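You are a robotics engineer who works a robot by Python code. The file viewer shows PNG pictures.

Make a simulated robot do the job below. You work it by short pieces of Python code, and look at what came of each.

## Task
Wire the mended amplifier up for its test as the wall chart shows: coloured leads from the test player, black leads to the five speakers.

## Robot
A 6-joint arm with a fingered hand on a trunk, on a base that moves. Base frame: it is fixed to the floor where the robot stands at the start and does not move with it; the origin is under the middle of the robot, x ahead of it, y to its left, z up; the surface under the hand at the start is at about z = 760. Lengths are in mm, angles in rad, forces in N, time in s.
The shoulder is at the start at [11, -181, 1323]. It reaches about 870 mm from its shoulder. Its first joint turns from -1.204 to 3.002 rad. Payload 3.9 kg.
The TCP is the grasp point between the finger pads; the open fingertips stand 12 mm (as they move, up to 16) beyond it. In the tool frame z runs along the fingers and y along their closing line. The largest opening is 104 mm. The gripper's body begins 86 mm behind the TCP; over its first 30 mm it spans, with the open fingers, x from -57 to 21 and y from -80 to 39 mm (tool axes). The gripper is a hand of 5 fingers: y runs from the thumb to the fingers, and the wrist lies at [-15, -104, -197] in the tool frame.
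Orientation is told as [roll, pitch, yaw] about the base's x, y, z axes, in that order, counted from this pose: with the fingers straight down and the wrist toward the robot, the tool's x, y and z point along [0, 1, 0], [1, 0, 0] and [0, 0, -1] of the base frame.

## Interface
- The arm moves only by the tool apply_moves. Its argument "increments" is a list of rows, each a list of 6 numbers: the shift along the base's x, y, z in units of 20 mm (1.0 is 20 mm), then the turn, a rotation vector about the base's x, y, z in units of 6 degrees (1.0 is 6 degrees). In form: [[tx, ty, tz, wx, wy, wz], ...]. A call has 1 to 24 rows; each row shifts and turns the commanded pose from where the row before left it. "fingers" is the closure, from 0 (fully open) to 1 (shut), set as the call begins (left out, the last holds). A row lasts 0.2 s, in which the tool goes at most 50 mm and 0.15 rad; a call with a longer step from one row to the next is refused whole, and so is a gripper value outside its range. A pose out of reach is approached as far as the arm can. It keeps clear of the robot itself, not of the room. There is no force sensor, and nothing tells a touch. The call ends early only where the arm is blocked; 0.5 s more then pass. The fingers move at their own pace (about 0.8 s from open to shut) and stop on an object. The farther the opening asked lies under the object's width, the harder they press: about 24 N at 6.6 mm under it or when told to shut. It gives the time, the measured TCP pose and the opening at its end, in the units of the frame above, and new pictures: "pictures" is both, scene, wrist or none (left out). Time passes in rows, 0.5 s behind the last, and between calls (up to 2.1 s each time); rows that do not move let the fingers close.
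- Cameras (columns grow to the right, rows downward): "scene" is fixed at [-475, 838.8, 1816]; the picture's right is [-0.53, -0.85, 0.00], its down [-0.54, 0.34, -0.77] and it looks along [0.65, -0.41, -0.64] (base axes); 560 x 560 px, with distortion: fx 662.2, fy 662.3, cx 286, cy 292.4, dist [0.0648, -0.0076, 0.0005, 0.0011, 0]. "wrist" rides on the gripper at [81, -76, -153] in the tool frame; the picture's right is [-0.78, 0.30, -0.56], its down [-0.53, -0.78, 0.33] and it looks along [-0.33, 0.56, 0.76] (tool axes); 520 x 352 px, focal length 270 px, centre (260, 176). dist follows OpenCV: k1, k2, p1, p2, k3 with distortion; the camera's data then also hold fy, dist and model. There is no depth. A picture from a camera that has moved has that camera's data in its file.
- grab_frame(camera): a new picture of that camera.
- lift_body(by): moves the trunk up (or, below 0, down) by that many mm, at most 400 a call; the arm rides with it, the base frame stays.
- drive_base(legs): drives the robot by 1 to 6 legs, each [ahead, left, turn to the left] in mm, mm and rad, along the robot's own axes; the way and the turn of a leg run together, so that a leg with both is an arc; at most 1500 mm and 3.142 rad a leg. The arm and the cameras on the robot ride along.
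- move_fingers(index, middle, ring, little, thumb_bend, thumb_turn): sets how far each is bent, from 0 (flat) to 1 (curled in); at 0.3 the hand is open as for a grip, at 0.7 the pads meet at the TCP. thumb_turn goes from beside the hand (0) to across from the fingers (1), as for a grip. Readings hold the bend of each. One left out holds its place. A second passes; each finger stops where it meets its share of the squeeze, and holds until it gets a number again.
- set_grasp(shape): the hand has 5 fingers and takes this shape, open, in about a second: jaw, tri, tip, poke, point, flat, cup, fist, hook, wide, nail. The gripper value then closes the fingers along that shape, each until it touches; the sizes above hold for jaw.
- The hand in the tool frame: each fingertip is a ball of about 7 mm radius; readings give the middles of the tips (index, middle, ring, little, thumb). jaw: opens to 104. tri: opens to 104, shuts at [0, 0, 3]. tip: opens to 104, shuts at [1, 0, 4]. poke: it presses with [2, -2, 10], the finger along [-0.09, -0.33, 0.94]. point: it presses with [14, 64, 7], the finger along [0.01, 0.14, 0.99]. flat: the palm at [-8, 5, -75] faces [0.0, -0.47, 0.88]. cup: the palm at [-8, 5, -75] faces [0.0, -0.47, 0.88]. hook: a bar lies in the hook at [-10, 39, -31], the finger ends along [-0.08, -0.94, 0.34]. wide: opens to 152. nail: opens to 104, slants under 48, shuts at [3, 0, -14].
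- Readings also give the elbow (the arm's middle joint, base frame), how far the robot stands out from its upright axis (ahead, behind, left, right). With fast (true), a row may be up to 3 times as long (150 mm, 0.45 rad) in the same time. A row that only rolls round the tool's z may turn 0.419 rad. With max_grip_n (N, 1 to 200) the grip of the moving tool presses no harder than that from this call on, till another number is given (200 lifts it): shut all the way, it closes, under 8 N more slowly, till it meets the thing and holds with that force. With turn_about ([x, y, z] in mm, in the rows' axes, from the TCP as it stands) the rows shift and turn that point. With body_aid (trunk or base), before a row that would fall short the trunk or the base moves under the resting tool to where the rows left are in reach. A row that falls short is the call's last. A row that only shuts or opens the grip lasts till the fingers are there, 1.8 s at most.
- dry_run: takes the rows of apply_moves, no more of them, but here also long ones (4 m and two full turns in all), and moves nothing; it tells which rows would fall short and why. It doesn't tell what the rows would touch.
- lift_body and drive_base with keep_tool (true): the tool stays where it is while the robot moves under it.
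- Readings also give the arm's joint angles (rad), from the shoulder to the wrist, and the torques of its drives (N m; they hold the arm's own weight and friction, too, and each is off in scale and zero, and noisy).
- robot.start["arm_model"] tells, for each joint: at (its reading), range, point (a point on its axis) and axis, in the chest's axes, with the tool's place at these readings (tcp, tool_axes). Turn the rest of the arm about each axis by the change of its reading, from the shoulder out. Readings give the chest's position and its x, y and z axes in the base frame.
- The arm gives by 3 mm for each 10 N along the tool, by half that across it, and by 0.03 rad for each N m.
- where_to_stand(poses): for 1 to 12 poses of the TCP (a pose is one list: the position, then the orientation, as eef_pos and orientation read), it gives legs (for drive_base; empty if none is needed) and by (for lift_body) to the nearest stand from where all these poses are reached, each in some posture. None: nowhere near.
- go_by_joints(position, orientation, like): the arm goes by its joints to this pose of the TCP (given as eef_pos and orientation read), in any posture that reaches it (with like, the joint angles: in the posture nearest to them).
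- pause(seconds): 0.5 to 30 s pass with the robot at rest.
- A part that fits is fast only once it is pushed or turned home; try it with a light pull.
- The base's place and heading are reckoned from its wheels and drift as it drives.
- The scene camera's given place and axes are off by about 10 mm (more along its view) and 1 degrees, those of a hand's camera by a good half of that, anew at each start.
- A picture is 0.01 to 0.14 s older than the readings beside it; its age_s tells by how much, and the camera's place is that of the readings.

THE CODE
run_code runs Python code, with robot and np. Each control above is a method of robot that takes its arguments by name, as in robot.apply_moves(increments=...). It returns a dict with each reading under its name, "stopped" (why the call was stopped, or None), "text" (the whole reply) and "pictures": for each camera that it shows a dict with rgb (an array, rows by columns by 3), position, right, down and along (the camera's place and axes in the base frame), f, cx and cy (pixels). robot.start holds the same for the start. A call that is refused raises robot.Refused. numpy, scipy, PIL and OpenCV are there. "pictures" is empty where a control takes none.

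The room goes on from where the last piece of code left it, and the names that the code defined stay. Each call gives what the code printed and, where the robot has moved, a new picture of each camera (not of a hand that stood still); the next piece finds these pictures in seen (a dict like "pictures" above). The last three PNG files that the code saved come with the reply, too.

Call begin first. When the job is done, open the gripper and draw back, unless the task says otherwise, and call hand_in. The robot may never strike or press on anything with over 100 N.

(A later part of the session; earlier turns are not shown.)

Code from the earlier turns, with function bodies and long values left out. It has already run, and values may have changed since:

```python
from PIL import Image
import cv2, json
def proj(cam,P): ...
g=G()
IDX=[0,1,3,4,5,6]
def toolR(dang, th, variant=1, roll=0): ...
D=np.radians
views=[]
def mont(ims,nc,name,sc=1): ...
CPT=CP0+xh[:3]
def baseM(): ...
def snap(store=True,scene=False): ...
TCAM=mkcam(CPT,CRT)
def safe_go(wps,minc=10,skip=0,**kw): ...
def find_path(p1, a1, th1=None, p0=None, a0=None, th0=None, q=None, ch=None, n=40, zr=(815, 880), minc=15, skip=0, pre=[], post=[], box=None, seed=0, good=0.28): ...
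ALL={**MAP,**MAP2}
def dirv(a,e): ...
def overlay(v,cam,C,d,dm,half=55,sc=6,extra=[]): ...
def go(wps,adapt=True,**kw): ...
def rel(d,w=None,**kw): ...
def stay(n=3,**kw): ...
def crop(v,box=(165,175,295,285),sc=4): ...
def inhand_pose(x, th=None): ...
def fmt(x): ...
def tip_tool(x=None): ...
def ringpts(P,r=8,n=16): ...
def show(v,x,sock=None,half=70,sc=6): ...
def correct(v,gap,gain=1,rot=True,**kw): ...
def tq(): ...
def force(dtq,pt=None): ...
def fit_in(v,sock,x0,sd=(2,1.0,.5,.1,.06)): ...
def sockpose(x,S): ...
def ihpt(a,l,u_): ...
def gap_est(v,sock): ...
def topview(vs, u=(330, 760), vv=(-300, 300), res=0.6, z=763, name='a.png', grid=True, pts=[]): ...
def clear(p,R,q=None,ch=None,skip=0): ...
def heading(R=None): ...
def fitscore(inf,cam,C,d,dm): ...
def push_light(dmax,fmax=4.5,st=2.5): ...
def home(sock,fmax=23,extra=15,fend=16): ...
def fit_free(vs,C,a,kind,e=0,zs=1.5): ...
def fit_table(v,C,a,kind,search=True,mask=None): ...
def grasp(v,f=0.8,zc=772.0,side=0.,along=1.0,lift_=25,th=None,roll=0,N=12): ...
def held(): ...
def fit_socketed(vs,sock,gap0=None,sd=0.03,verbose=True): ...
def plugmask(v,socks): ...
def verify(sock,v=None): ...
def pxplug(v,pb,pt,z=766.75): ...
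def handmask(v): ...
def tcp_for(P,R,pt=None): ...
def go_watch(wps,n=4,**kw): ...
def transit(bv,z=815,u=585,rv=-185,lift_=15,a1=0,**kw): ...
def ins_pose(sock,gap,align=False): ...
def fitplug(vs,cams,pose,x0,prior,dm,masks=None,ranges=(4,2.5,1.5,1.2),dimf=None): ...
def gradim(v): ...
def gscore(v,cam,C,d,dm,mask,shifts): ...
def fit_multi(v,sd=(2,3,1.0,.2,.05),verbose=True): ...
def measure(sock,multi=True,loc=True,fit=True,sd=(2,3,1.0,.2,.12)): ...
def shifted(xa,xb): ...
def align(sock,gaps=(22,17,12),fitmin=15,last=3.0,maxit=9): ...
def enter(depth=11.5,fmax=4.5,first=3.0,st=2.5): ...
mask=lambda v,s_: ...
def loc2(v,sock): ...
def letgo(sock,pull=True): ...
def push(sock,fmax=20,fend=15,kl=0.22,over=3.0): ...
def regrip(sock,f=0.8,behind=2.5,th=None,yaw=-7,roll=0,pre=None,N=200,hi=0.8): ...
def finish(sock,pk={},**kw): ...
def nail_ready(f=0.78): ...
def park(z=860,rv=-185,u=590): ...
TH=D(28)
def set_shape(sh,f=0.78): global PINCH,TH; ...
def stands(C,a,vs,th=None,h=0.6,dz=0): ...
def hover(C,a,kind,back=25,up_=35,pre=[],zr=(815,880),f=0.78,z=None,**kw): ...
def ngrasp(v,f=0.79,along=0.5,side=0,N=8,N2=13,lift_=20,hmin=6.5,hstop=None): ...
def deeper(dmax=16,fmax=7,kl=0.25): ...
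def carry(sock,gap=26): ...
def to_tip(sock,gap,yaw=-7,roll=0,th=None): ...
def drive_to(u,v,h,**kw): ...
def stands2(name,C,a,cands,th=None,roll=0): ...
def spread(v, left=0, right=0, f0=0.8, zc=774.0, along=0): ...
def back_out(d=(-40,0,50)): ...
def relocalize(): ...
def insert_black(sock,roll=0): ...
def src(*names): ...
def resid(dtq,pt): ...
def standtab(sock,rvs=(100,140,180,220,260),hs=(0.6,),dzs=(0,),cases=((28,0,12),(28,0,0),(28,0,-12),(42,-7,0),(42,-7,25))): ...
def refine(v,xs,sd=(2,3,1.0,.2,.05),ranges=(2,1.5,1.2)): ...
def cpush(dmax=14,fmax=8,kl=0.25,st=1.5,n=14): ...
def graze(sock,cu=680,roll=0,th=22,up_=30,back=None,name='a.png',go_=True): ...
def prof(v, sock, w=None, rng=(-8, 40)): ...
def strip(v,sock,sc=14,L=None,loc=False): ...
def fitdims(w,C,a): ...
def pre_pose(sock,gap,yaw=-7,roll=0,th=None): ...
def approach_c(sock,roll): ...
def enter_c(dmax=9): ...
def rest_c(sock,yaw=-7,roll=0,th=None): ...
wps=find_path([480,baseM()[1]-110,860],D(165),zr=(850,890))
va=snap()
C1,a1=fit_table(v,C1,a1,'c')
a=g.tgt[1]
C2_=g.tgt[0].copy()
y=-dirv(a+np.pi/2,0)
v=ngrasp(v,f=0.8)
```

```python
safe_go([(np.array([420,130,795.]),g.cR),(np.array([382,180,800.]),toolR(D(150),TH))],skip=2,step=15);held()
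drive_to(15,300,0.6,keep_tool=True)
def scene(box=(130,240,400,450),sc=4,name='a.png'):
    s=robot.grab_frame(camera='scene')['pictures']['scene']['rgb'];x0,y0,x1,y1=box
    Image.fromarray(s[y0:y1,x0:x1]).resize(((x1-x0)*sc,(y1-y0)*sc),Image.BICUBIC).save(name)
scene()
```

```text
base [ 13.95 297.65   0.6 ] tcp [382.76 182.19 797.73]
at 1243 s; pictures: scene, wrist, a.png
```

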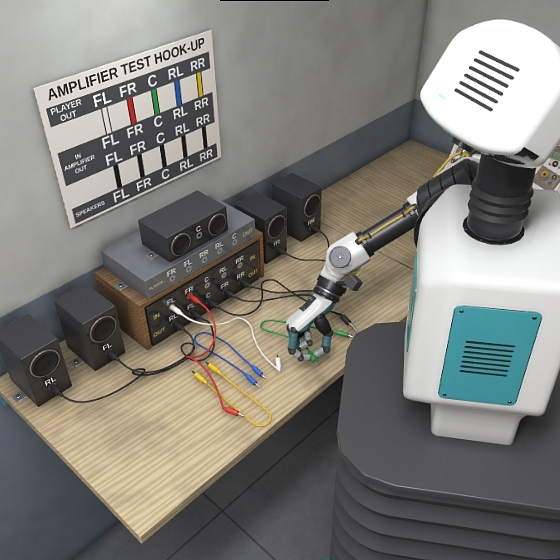

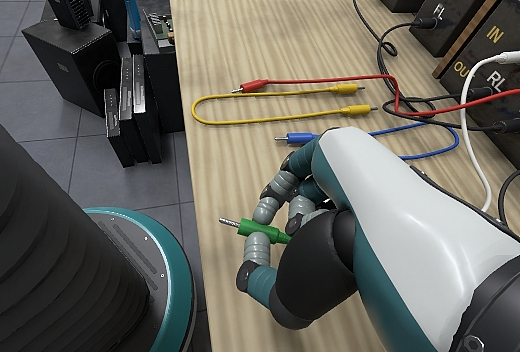

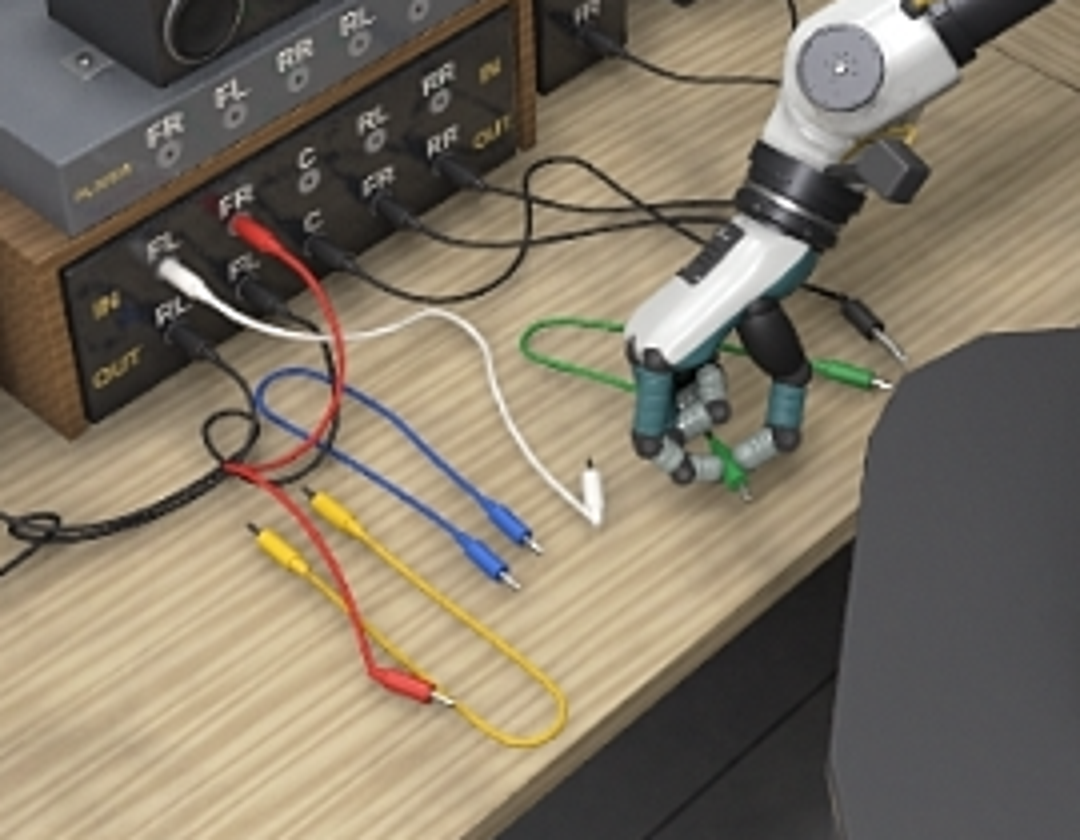

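```python
transit(None,u=565,rv=-125,z=855)
drive_to(15,376,0.6,keep_tool=True);held()
v=approach_c('IN_C',15)
```

```text
path q 0.19 (59.3, 6, 5) [array([383., 182., 813.]), array([411., 259., 832.]), array([507., 171., 859.]), array([565., 173., 855.])]
    [390. 207. 819.] 134 [  3.6   6.5 -13.2   1.8 -13.1 -15. ] 3.2
    [405. 243. 829.] 111 [  3.6   6.5 -13.2   1.8 -13.1 -15. ] 3.2
    [432. 240. 836.] 89 [  3.6   6.5 -13.2   1.8 -13.1 -15. ] 3.2
    [476. 201. 851.] 67 [  3.6   6.5 -13.2   1.8 -13.1 -15. ] 3.0
    [516. 173. 858.] 45 [  3.6   6.5 -13.2   1.8 -13.1 -15. ] 3.2
    [541. 173. 856.] 22 [  3.6   6.5 -13.2   1.8 -13.1 -15. ] 3.2
    [565. 173. 855.] 0 [  3.6   6.5 -13.2   1.8 -13.1 -15. ] 3.2
base [ 17.23 381.65   0.6 ] tcp [564.97 173.19 854.53]
loc 3 rings shift [-1.27 -1.83] -0.03 deg res 0.04 view dev [-0.   -0.    0.14] vs cmd [0.23 0.15 0.05] [-0.03 -0.03  0.03]
multi score 17.8 C [-3.12  4.65 11.53] yaw 0.6 pitch 0.9
C [-3.34  4.77 11.55] yaw 2.1 pitch 0.8 tipz 11.9 sc 14 | rings 2 0.02 tip-sock [-29.34   0.52   0.27] dir 1.4 0.3
C [-3.49  4.37 11.49] yaw -0.1 pitch 0.5 tipz 11.7 sc 18 | rings 4 0.30 tip-sock [-21.03  -1.42  -1.33] dir -0.8 -0.6
 plug shifted in hand
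C [-3.48  4.41 11.51] yaw -0.1 pitch 0.5 tipz 11.8 sc 18 | rings 2 0.03 tip-sock [-14.26   0.61  -0.23] dir -0.8 -0.6
 last check: shift 0.5 px score 18
(-3.7, 10, 2) cam at depth 10 [ 678.  220. 1017.]
at 1267 s; pictures: scene, wrist, c.png, a.png
```

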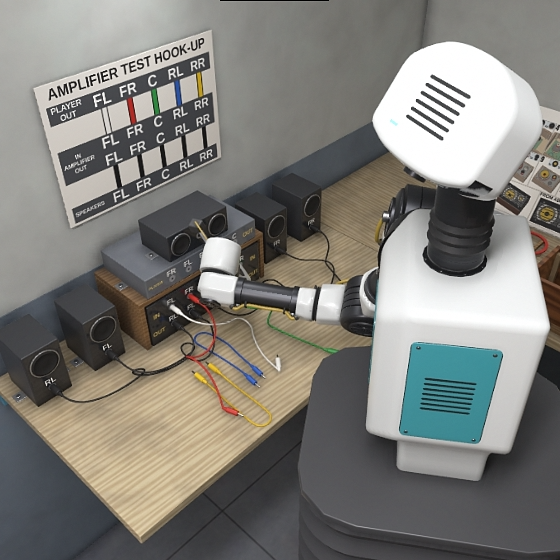

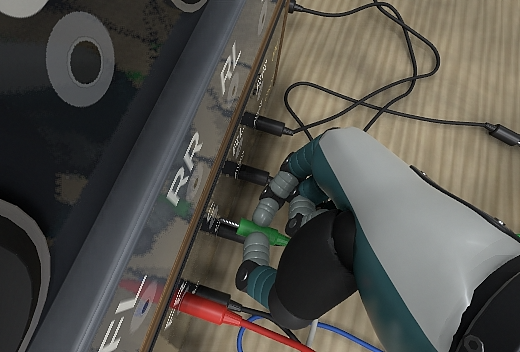

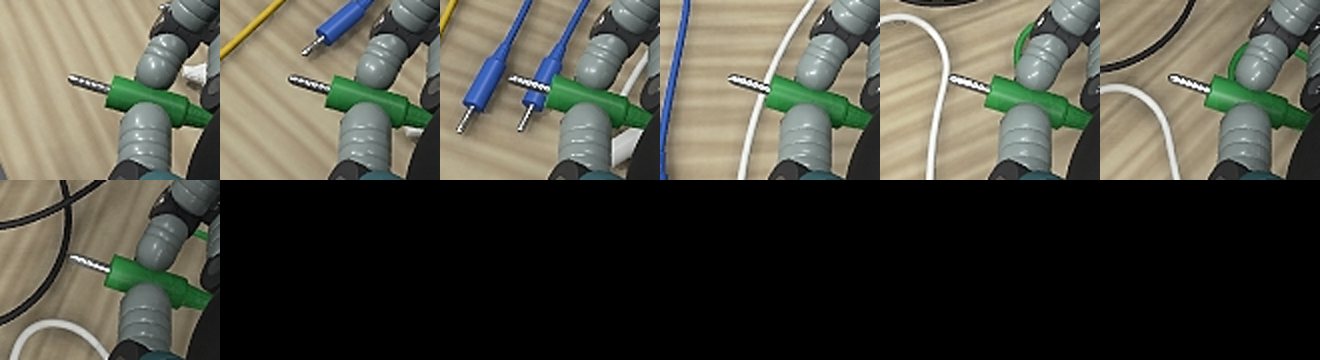

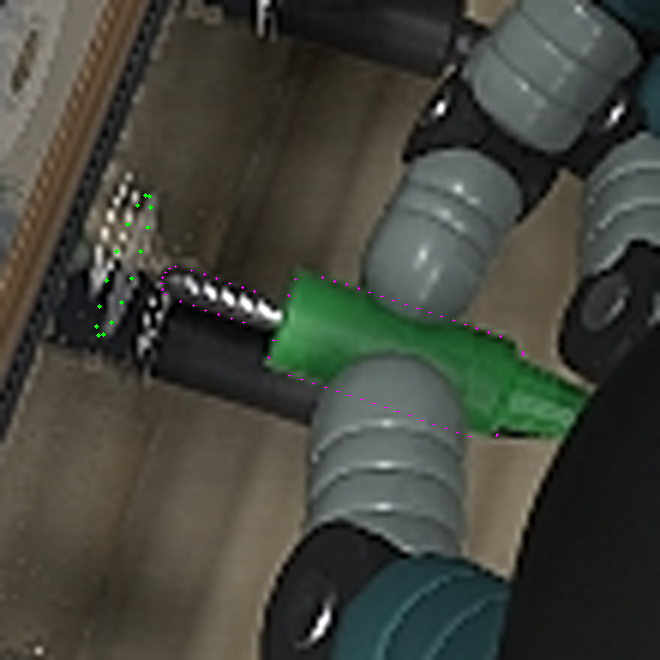

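```python
enter_c(9.5)
```

```text
depth 1.5 F [ 1.42 -0.82 -1.37] p-cmd [ 0.54  0.81 -0.02]
 depth 3.0 F [-1.69 -0.54 -0.01] p-cmd [0.07 0.87 0.34]
 cpush 4.5:4.1/1.9N 6.0:5.1/2.0N 7.5:6.2/4.2N 9.0:6.7/7.0N 10.5:7.0/8.7N lat [-0.46 -0.11] F [-8.66  0.93  1.26] [  3.9   7.5 -13.9   1.2 -11.7 -16.1]
{'tip': np.float64(2.1), 'knuckle': np.float64(4.9), 'cam': np.float64(8.6)}
depth about 6.6
at 1274 s; pictures: scene, wrist, b.png
```

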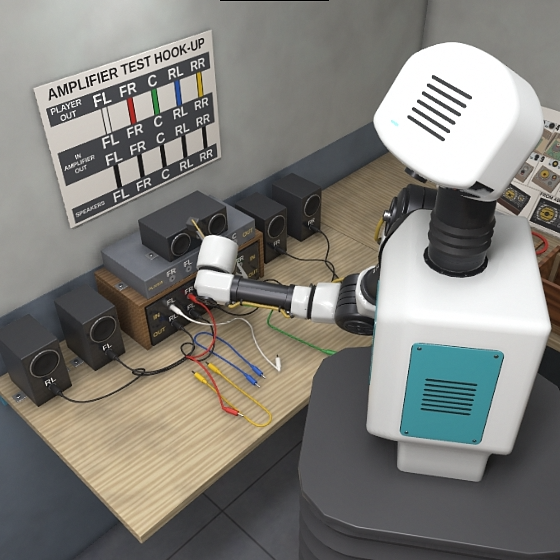

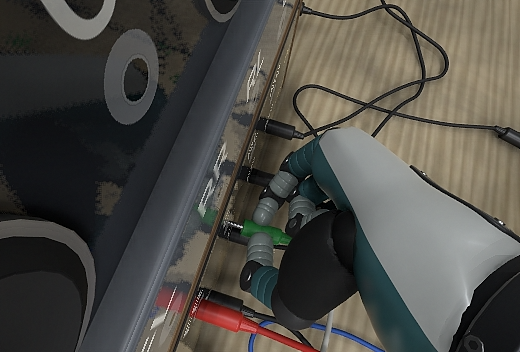

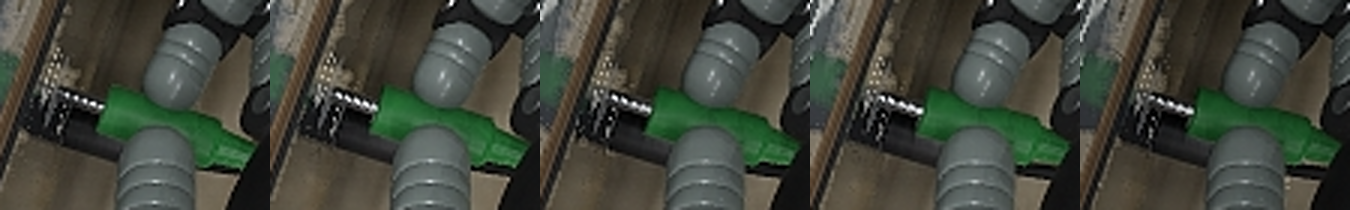

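```python
L=views[-8:];rel([-3,0,0],tol=10);g.dep-=3;L.append(snap())
mont([crop(w,(210,200,280,245),7) for w in L],3,'b.png');print(force(tq()-g.T0))
```

```text
[-1.85  0.04 -0.85]
at 1275 s; pictures: scene, wrist, b.png
```

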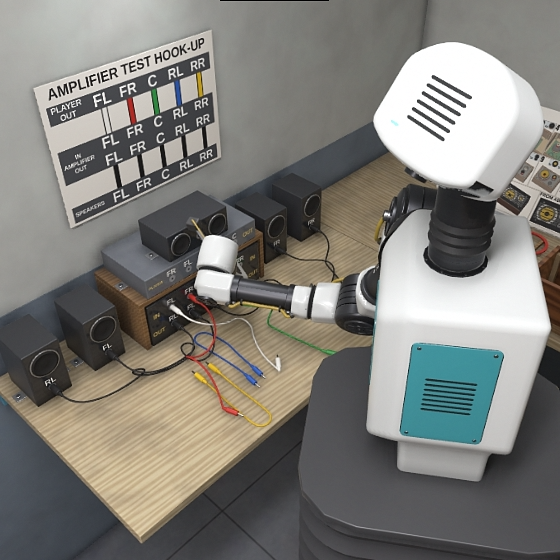

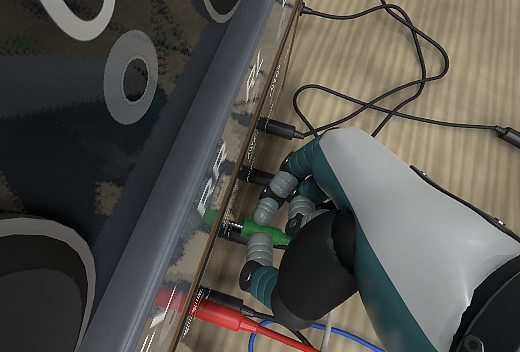

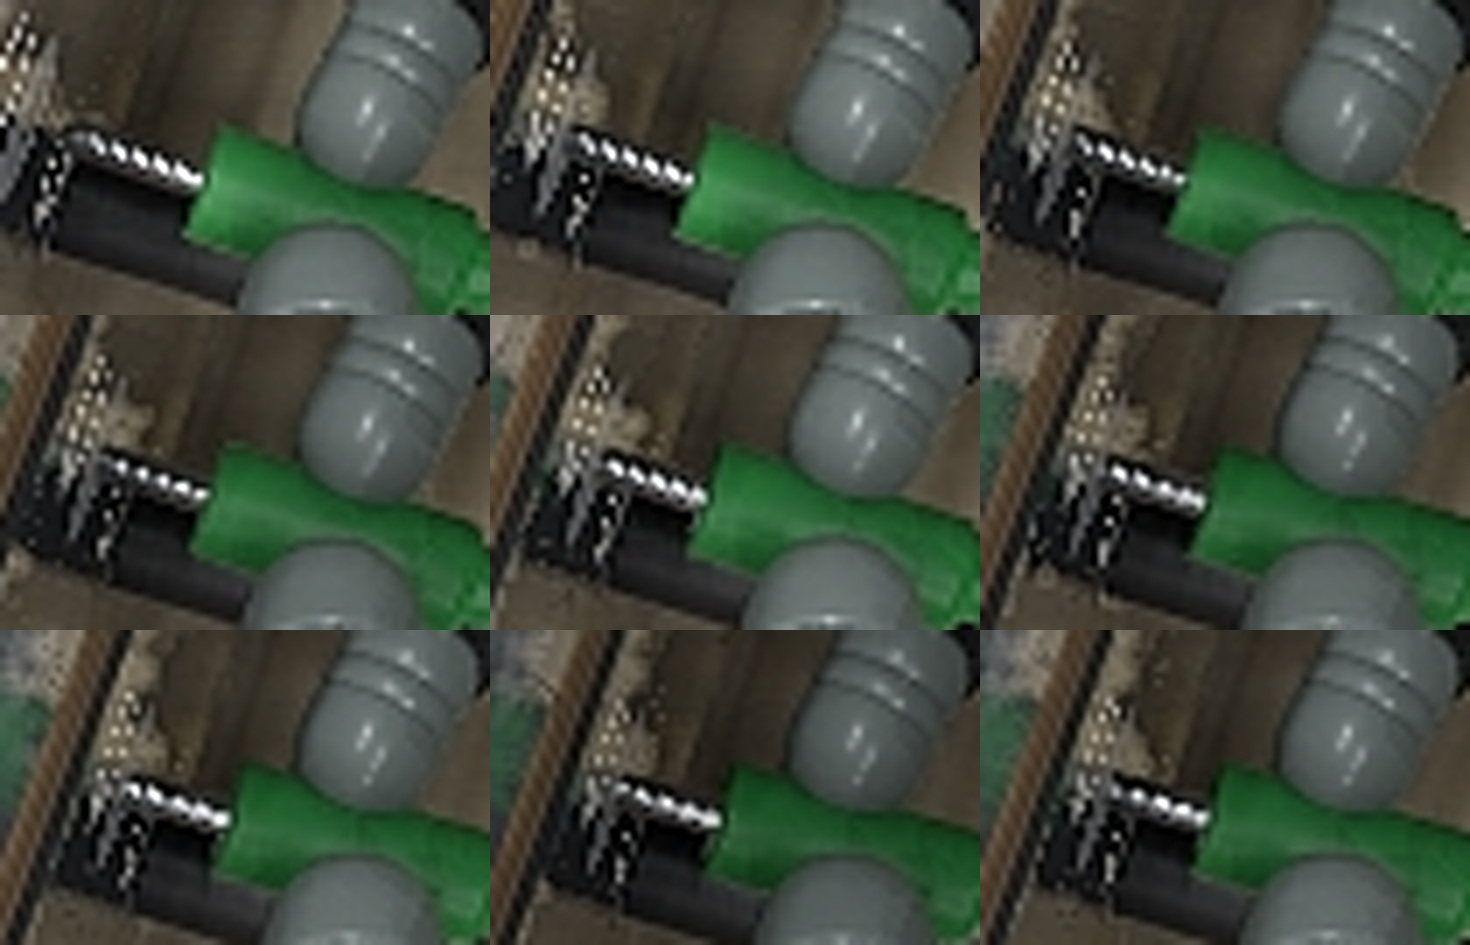

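```python
def depth_now(sock,v=None):
    v=v or snap();M=handmask(v).astype(np.uint8);xs=g.ih.copy();best=None
    a,b=proj(TCAM,[inhand_pose(xs)[0]+inhand_pose(xs)[1]*16,tip_tool(xs)+inhand_pose(xs)[1]*5]);cv2.line(M,tuple(np.round(a).astype(int)),tuple(np.round(b).astype(int)),1,9)
    for s in (0,-2,-4,-6):
        x0=xs.copy();x0[0]+=s
        x,inf=fitplug([v],[TCAM],inhand_pose,x0,lambda x:(x-g.ih0)/(6,3,.2,.2,.008),g.dm,[M>0],ranges=(2,1.5,1.2));sc=fitscore(inf,TCAM,*inhand_pose(x),g.dm)
        if best is None or sc>best[0]: best=(sc,x)
    x=best[1];tip=v['p']+v['R']@tip_tool(x)-ALL[sock];v['x']=x;return tip,x,v
for w in L: t,x,_=depth_now('IN_C',w);print(t,fmt(x))
ims=[]
for dv,dz in ((0,1.2),(0,-1.2),(1.2,0),(-1.2,0)):
    rel([1.8,dv,dz],tol=10);f=force(tq()-g.T0);t,x,w=depth_now('IN_C');print((dv,dz),'F',f,'tip',t,fmt(x));ims.append(crop(w,(210,200,280,245),5))
    rel([-1.8,-dv,-dz],tol=10)
mont(ims,4,'b.png')
```

```text
[-4.37  0.16  0.82] C [-3.4   4.41 11.53] yaw -0.1 pitch 0.8
[1.52 0.4  0.19] C [-3.43  4.43 11.53] yaw -0.0 pitch 0.8
[2.35 0.03 0.44] C [-3.63  4.34 11.53] yaw -0.8 pitch 0.8
[3.22 0.34 0.03] C [-3.75  4.33 11.54] yaw 0.1 pitch 0.8
[3.51 0.21 0.6 ] C [-4.47  3.94 11.54] yaw 0.6 pitch 0.8
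[ 3.51 -1.38  1.  ] C [-5.54  3.74 11.54] yaw 1.4 pitch 0.8
[ 4.12 -2.05 -0.97] C [-5.47  3.38 11.54] yaw -0.7 pitch 0.8
[ 3.85 -0.39 -0.61] C [-6.    3.7  11.54] yaw 2.4 pitch 0.8
[ 3.84 -0.07 -0.19] C [-5.83  3.77 11.54] yaw 2.3 pitch 0.8
(0, 1.2) F [-6.19  0.47  0.49] tip [ 3.89 -0.37 -0.26] C [-5.91  3.78 11.54] yaw 1.8 pitch 0.8
(0, -1.2) F [-7.68  0.42  0.89] tip [ 4.46  0.84 -0.68] C [-6.04  3.81 11.54] yaw 1.3 pitch 0.8
(1.2, 0) F [-5.21 -0.16 -0.63] tip [ 4.4   1.01 -0.39] C [-5.9   3.89 11.54] yaw 0.4 pitch 0.8
(-1.2, 0) F [-8.06  1.73  0.91] tip [4.5  1.06 1.56] C [-5.63  3.88 11.54] yaw 5.0 pitch 0.8
at 1280 s; pictures: scene, wrist, b.png
```

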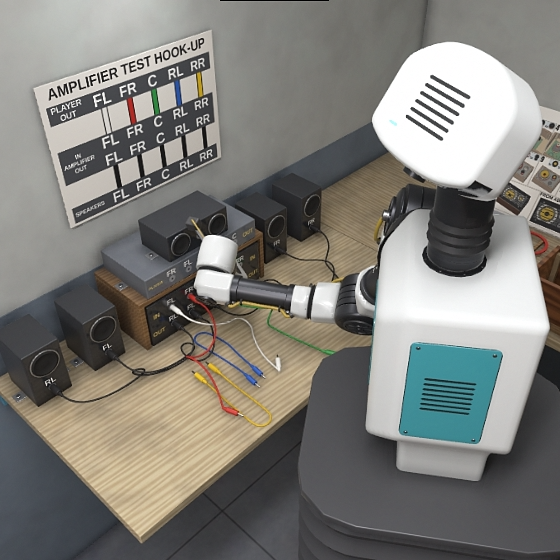

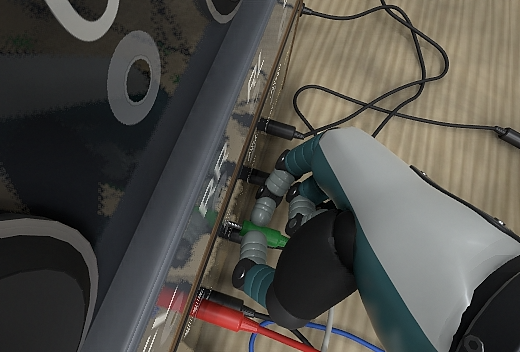

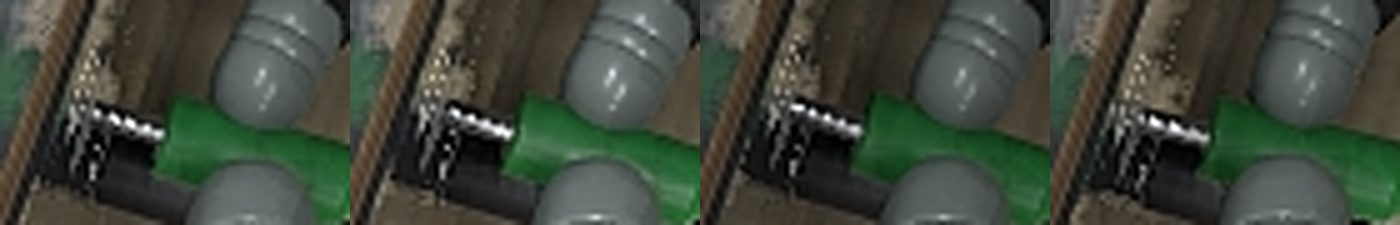

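```python
rel([1.5,0,0],tol=10);g.dep+=1.5;z=0;ims=[]
for dz in (0,1,1,1,-2,-2,-1,-1,2,1):
    rel([0,0,dz],tol=10,hold=1);z+=dz;f=force(tq()-g.T0);t,x,w=depth_now('IN_C');print(z,'F',f,'tip',t,fmt(x),'p-cmd',w['p']-g.cp);ims.append(crop(w,(210,195,290,255),4))
    if t[0]>6.5: break
mont(ims,5,'b.png')
```

```text
0 F [ 0.44 -0.85  0.89] tip [ 8.31 -0.25  1.27] C [-2.82  5.52 11.53] yaw 0.2 pitch 0.8 p-cmd [-0.77 -0.45  0.81]
at 1284 s; pictures: scene, wrist, b.png
```

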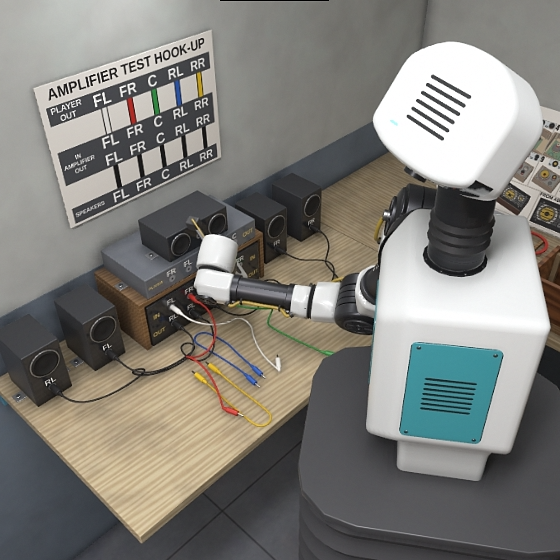

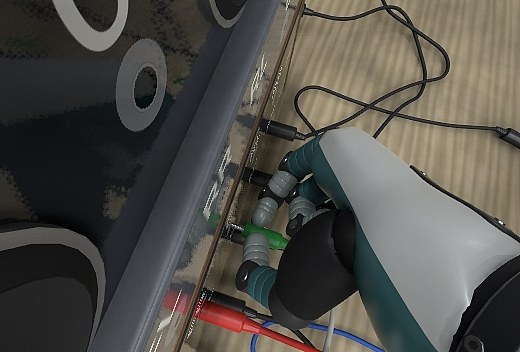

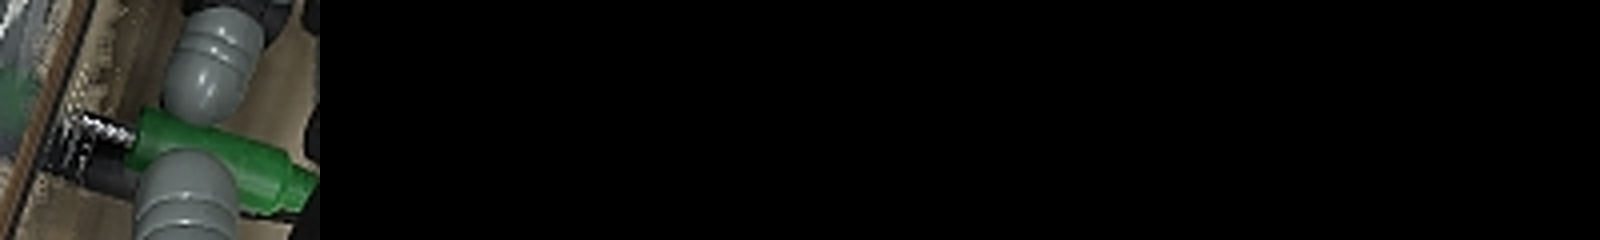

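```python
stay(1);w=snap();print(g.tips[[0,4]].ravel(),g.r['opening'],force(tq()-g.T0))
mont([crop(x,(205,185,305,265),7) for x in (L[0],L[-1],views[-3],w)],2,'b.png')
```

```text
[  4.2   7.5 -12.8   3.6 -13.4 -14.9] 2.2 [-1.12  0.76  2.21]
at 1285 s; pictures: scene, wrist, b.png
```

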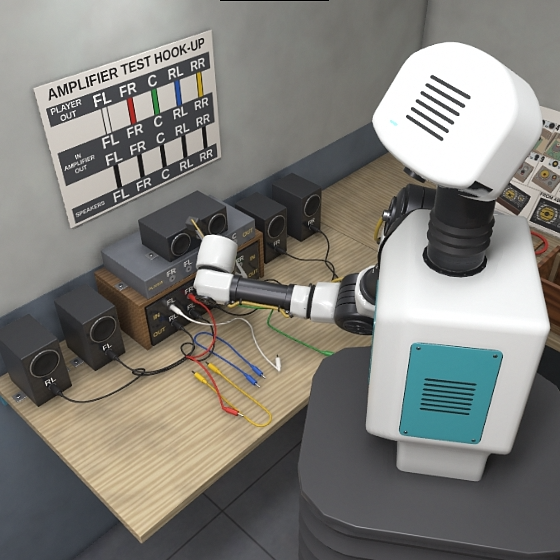

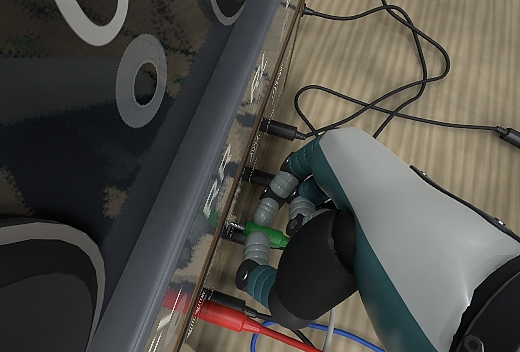

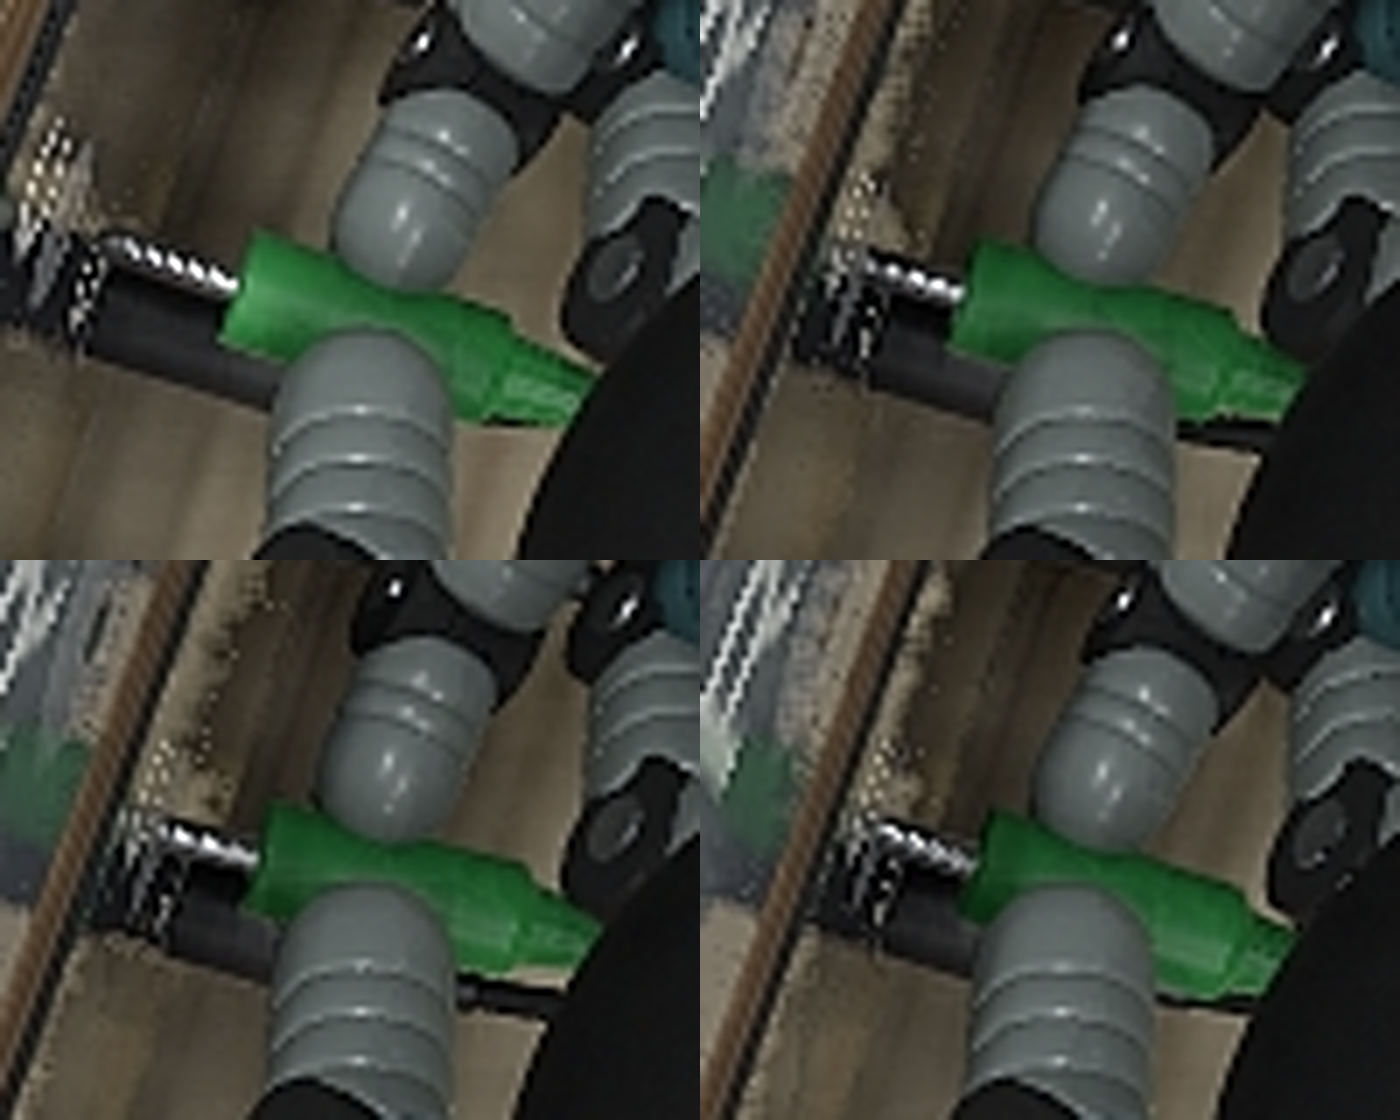

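```python
def freefit(v,starts,sd=(20,6,3,.3,.4)):
    M=handmask(v).astype(np.uint8);M[:,:236]=1;res=[]
    for x0 in starts:
        x,inf=fitplug([v],[TCAM],inhand_pose,x0,lambda x:(x-g.ih0)/sd,g.dm,[M>0],ranges=(2.5,2,1.5,1.2,1.2));res.append((fitscore(inf,TCAM,*inhand_pose(x),g.dm),x))
    res.sort(key=lambda a:-a[0])
    for sc,x in res[:3]: print('  %.1f'%sc,fmt(x),'tip-sock',v['p']+v['R']@tip_tool(x)-ALL['IN_C'])
    return res[0][1]
ims=[]
for vv,c0 in ((L[0],-3.4),(L[-1],-5.8),(w,-7.5)):
    x=freefit(vv,[np.array([c0+s,4,11.5,0,D(pp)]) for s in (-1,0,1) for pp in (-12,0,12)]);print()
    ims.append(overlay(vv,TCAM,*inhand_pose(x),g.dm,36,7))
mont(ims,3,'b.png')
```

```text
14.1 C [-3.37  3.97 10.52] yaw -0.5 pitch 0.0 tip-sock [-4.37 -0.09 -0.66]
  13.1 C [-3.36  4.17 10.99] yaw -0.1 pitch 0.7 tip-sock [-4.34  0.1   0.19]
  13.1 C [-3.36  4.13 10.92] yaw -0.1 pitch 0.6 tip-sock [-4.34  0.08  0.08]

  9.4 C [-6.2   3.67 11.39] yaw -2.2 pitch -8.1 tip-sock [ 3.12 -1.02 -4.88]
  9.3 C [-6.15  3.66 11.39] yaw -1.3 pitch -6.3 tip-sock [ 3.3  -0.88 -3.99]
  9.3 C [-6.23  3.04 10.61] yaw -5.7 pitch -9.8 tip-sock [ 2.81 -2.8  -6.98]

  7.0 C [-6.98  3.98 10.89] yaw 1.9 pitch 19.1 tip-sock [ 3.16 -1.84  8.16]
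  7.0 C [-6.79  4.8  11.34] yaw 2.8 pitch 1.9 tip-sock [4.69 1.33 1.34]
  6.8 C [-7.36  4.15 10.49] yaw -1.9 pitch 0.9 tip-sock [ 4.1  -1.09 -0.66]
at 1285 s; pictures: b.png
```

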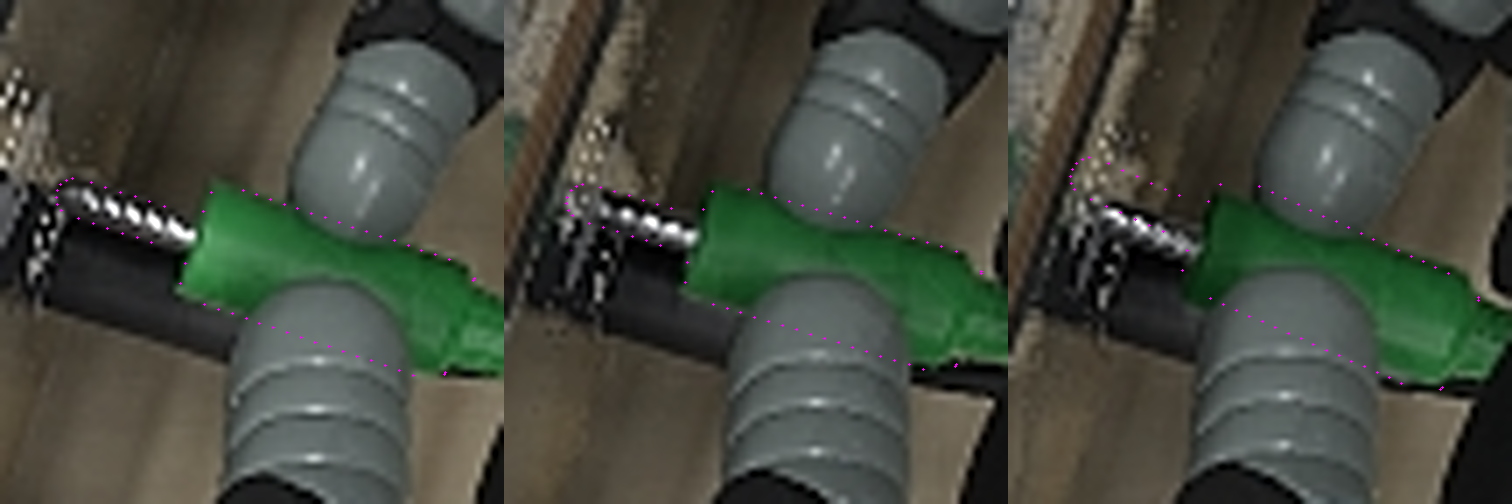

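```python
def favg(n=3):
    T=[tq()]+[np.array(stay(1)['joint torques'])[IDX] for i in range(n-1)];return force(np.mean(T,0)-g.T0)
ims=[]
for d in ((0,0,1),(0,0,1),(0,0,.6),(1.5,0,0),(1.5,0,0),(1.5,0,0)):
    rel(d,tol=10);g.dep+=d[0];f=favg();w=snap();print(d,'F',f,'op',g.r['opening'],'p',w['p']);ims.append(crop(w,(210,195,295,255),5))
    if -f[0]>6.5: break
mont(ims,3,'b.png')
```

```text
(0, 0, 1) F [-0.15 -0.33  0.23] op 2.2 p [676.83 194.8  828.78]
(0, 0, 1) F [-1.65 -0.28 -0.11] op 2.5 p [677.69 194.12 830.39]
(0, 0, 0.6) F [-1.14 -0.35 -0.46] op 2.6 p [677.43 194.43 830.64]
(1.5, 0, 0) F [-2.77 -1.01 -0.79] op 2.0 p [678.8  194.04 830.74]
(1.5, 0, 0) F [-4.46 -0.8   0.4 ] op 1.9 p [679.31 193.56 831.08]
(1.5, 0, 0) F [-3.82 -0.82 -0.66] op 2.2 p [680.94 194.28 831.4 ]
at 1293 s; pictures: scene, wrist, b.png
```

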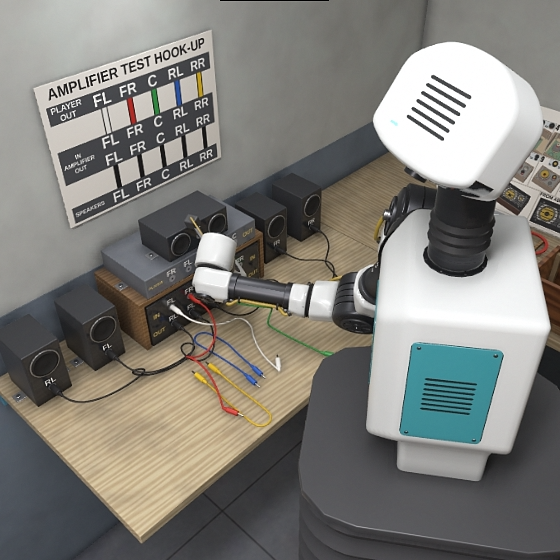

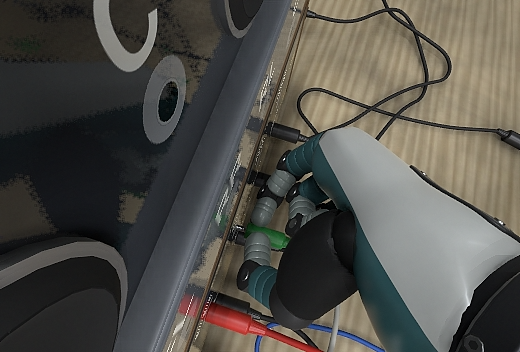

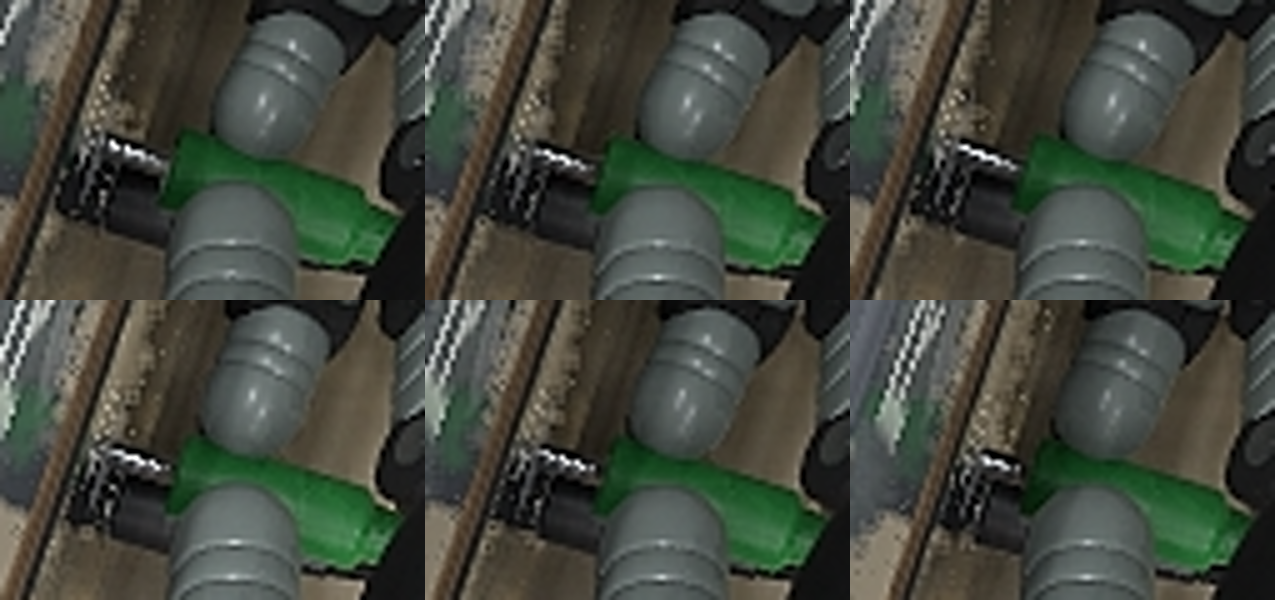

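```python
rel([1.5,-0.2,0],tol=10);g.f=favg();print(g.f,resid(tq()-g.T0,tip_tool())[1],resid(tq()-g.T0,CPT)[1])
x=rest_c('IN_C')
```

```text
[-5.61 -0.4   0.29] 2.2091060962678637 5.7300070097927
gap 6.0 yaw -0.3 pitch 1.5 [ 0.   -0.18 -0.18] score 56 next best 45 at 3.7
 before closing, error [-0.74  0.61  0.58]
 regrip sep 19.1 [ 1.2  9.2  3.   0.  -9.9  2.2] [ 1.54 -0.51  1.26]
  push adv:moved/F 4:0.5/6N 6:3.1/8N 10:4.4/12N 12:4.4/13N 14:9.2/9N 16:9.6/13N 18:9.9/17N lat [0.29 1.29] F [-17.14   1.84   2.09] [ 1.3  8.6  4.4 -1.  -9.   1.9]
  pull [ 5.14 -1.71 -2.39]
 rings 7 res 0.39 dev [-0.38 -0.2   0.31]
gap 0.5 yaw -0.6 pitch 0.4 [ 0.    0.21 -0.3 ] score 27 next best 21 at 2.9
 GAP IN_C 0.50 [-1.18  0.59] [ 0.    0.11 -0.05]
DONE IN_C
at 1323 s; pictures: scene, wrist, c.png
```

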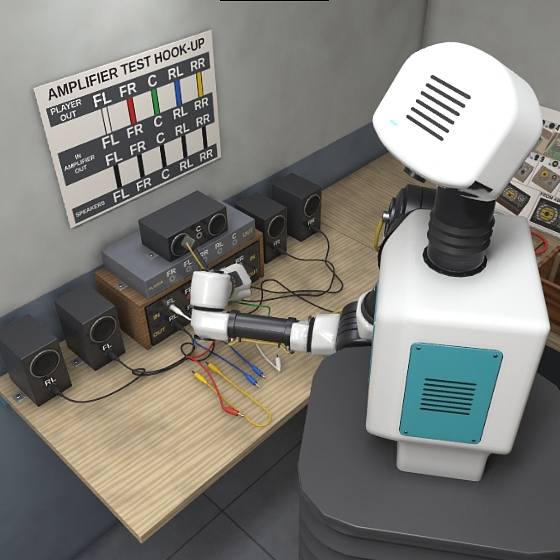

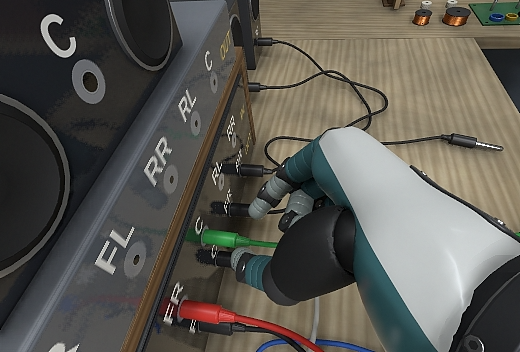

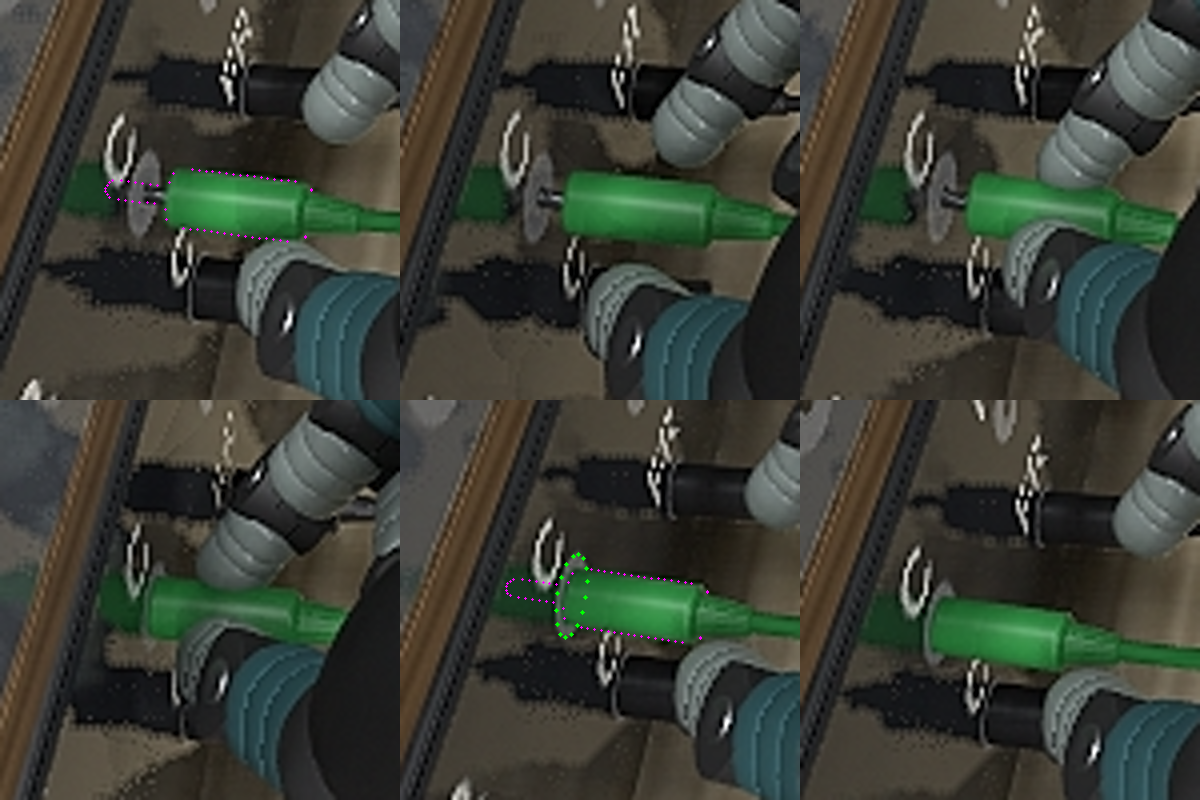

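```python
back_out((-65,0,50))
v=hover((457,284),D(184),'c',f=0.85,zr=(850,890))
scene(name='b.png')
```

```text
path q 0.25 (-10.2, 14, 2) [array([564., 297., 885.]), array([587., 262., 867.]), array([522., 274., 850.]), array([484., 286., 829.]), array([484., 286., 804.])]
Traceback (most recent call last):
  File "code158", line 2, in <module>
    v=hover((457,284),D(184),'c',f=0.85,zr=(850,890))
  File "code81", line 9, in hover
    wps=find_path(p+[0,0,25],a,pre=pre,post=[(p,R)],zr=zr,skip=2,**kw);go(wps,hold=2,fingers=f)
  File "code26", line 34, in find_path
    if best[3]<0.05 or best[4][0]<minc-8: raise RuntimeError('poor path')
                                          ^^^^^^^^^^^^^^^^^^^^^^^^^^^^^^^
RuntimeError: poor path
at 1324 s; pictures: scene, wrist
```

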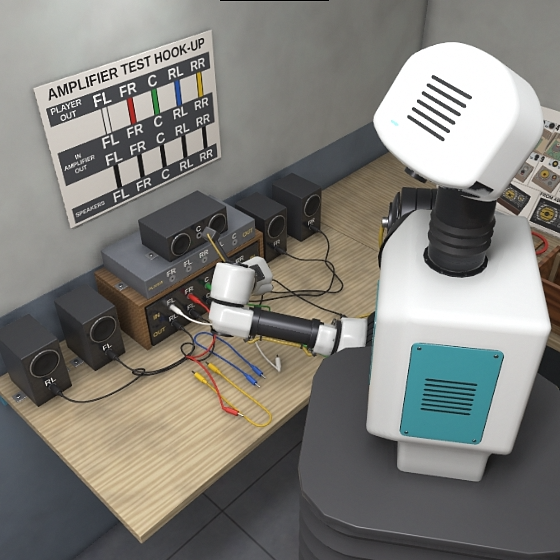

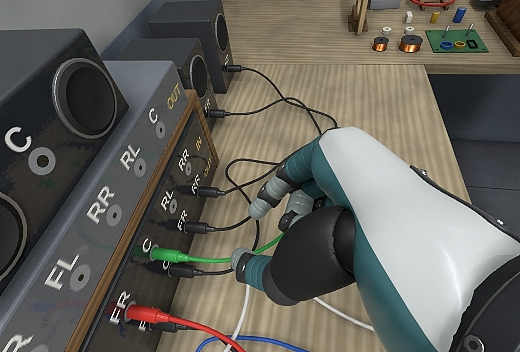

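```python
wps=find_path([455,290,865],D(150),zr=(850,890),n=80);go(wps)
v=hover((457,284),D(184),'c',f=0.85,back=15,zr=(830,870))
scene(name='b.png')
```

```text
path q 0.31 (61.8, 2, 18) [array([582., 285., 890.]), array([555., 310., 876.]), array([455., 290., 865.])]
path q 0.28 (-0.8, 14, 2) [array([465., 288., 847.]), array([474., 285., 829.]), array([474., 285., 804.])]
Traceback (most recent call last):
  File "code159", line 2, in <module>
    v=hover((457,284),D(184),'c',f=0.85,back=15,zr=(830,870))
  File "code81", line 9, in hover
    wps=find_path(p+[0,0,25],a,pre=pre,post=[(p,R)],zr=zr,skip=2,**kw);go(wps,hold=2,fingers=f)
  File "code26", line 34, in find_path
    if best[3]<0.05 or best[4][0]<minc-8: raise RuntimeError('poor path')
                                          ^^^^^^^^^^^^^^^^^^^^^^^^^^^^^^^
RuntimeError: poor path
at 1329 s; pictures: scene, wrist
```

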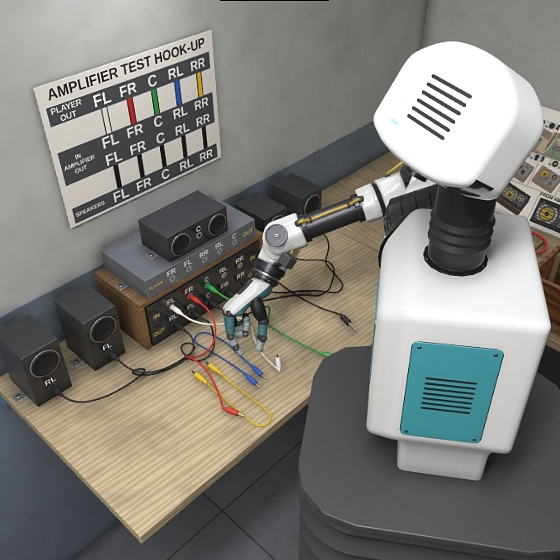

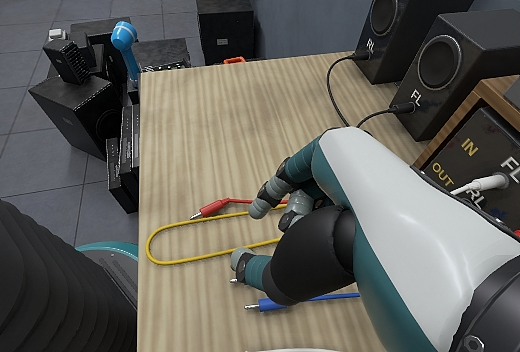

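```python
TH=D(21)
v=hover((457,284),D(184),'c',f=0.85,back=20,zr=(830,870))
scene(name='b.png')
```

```text
path q 0.46 (51.1, 13, 2) [array([467., 288., 847.]), array([478., 286., 829.]), array([478., 286., 804.])]
table fit [456.89 284.28] 175.0 deg score 31.6
at 1331 s; pictures: scene, wrist, a.png, b.png
```

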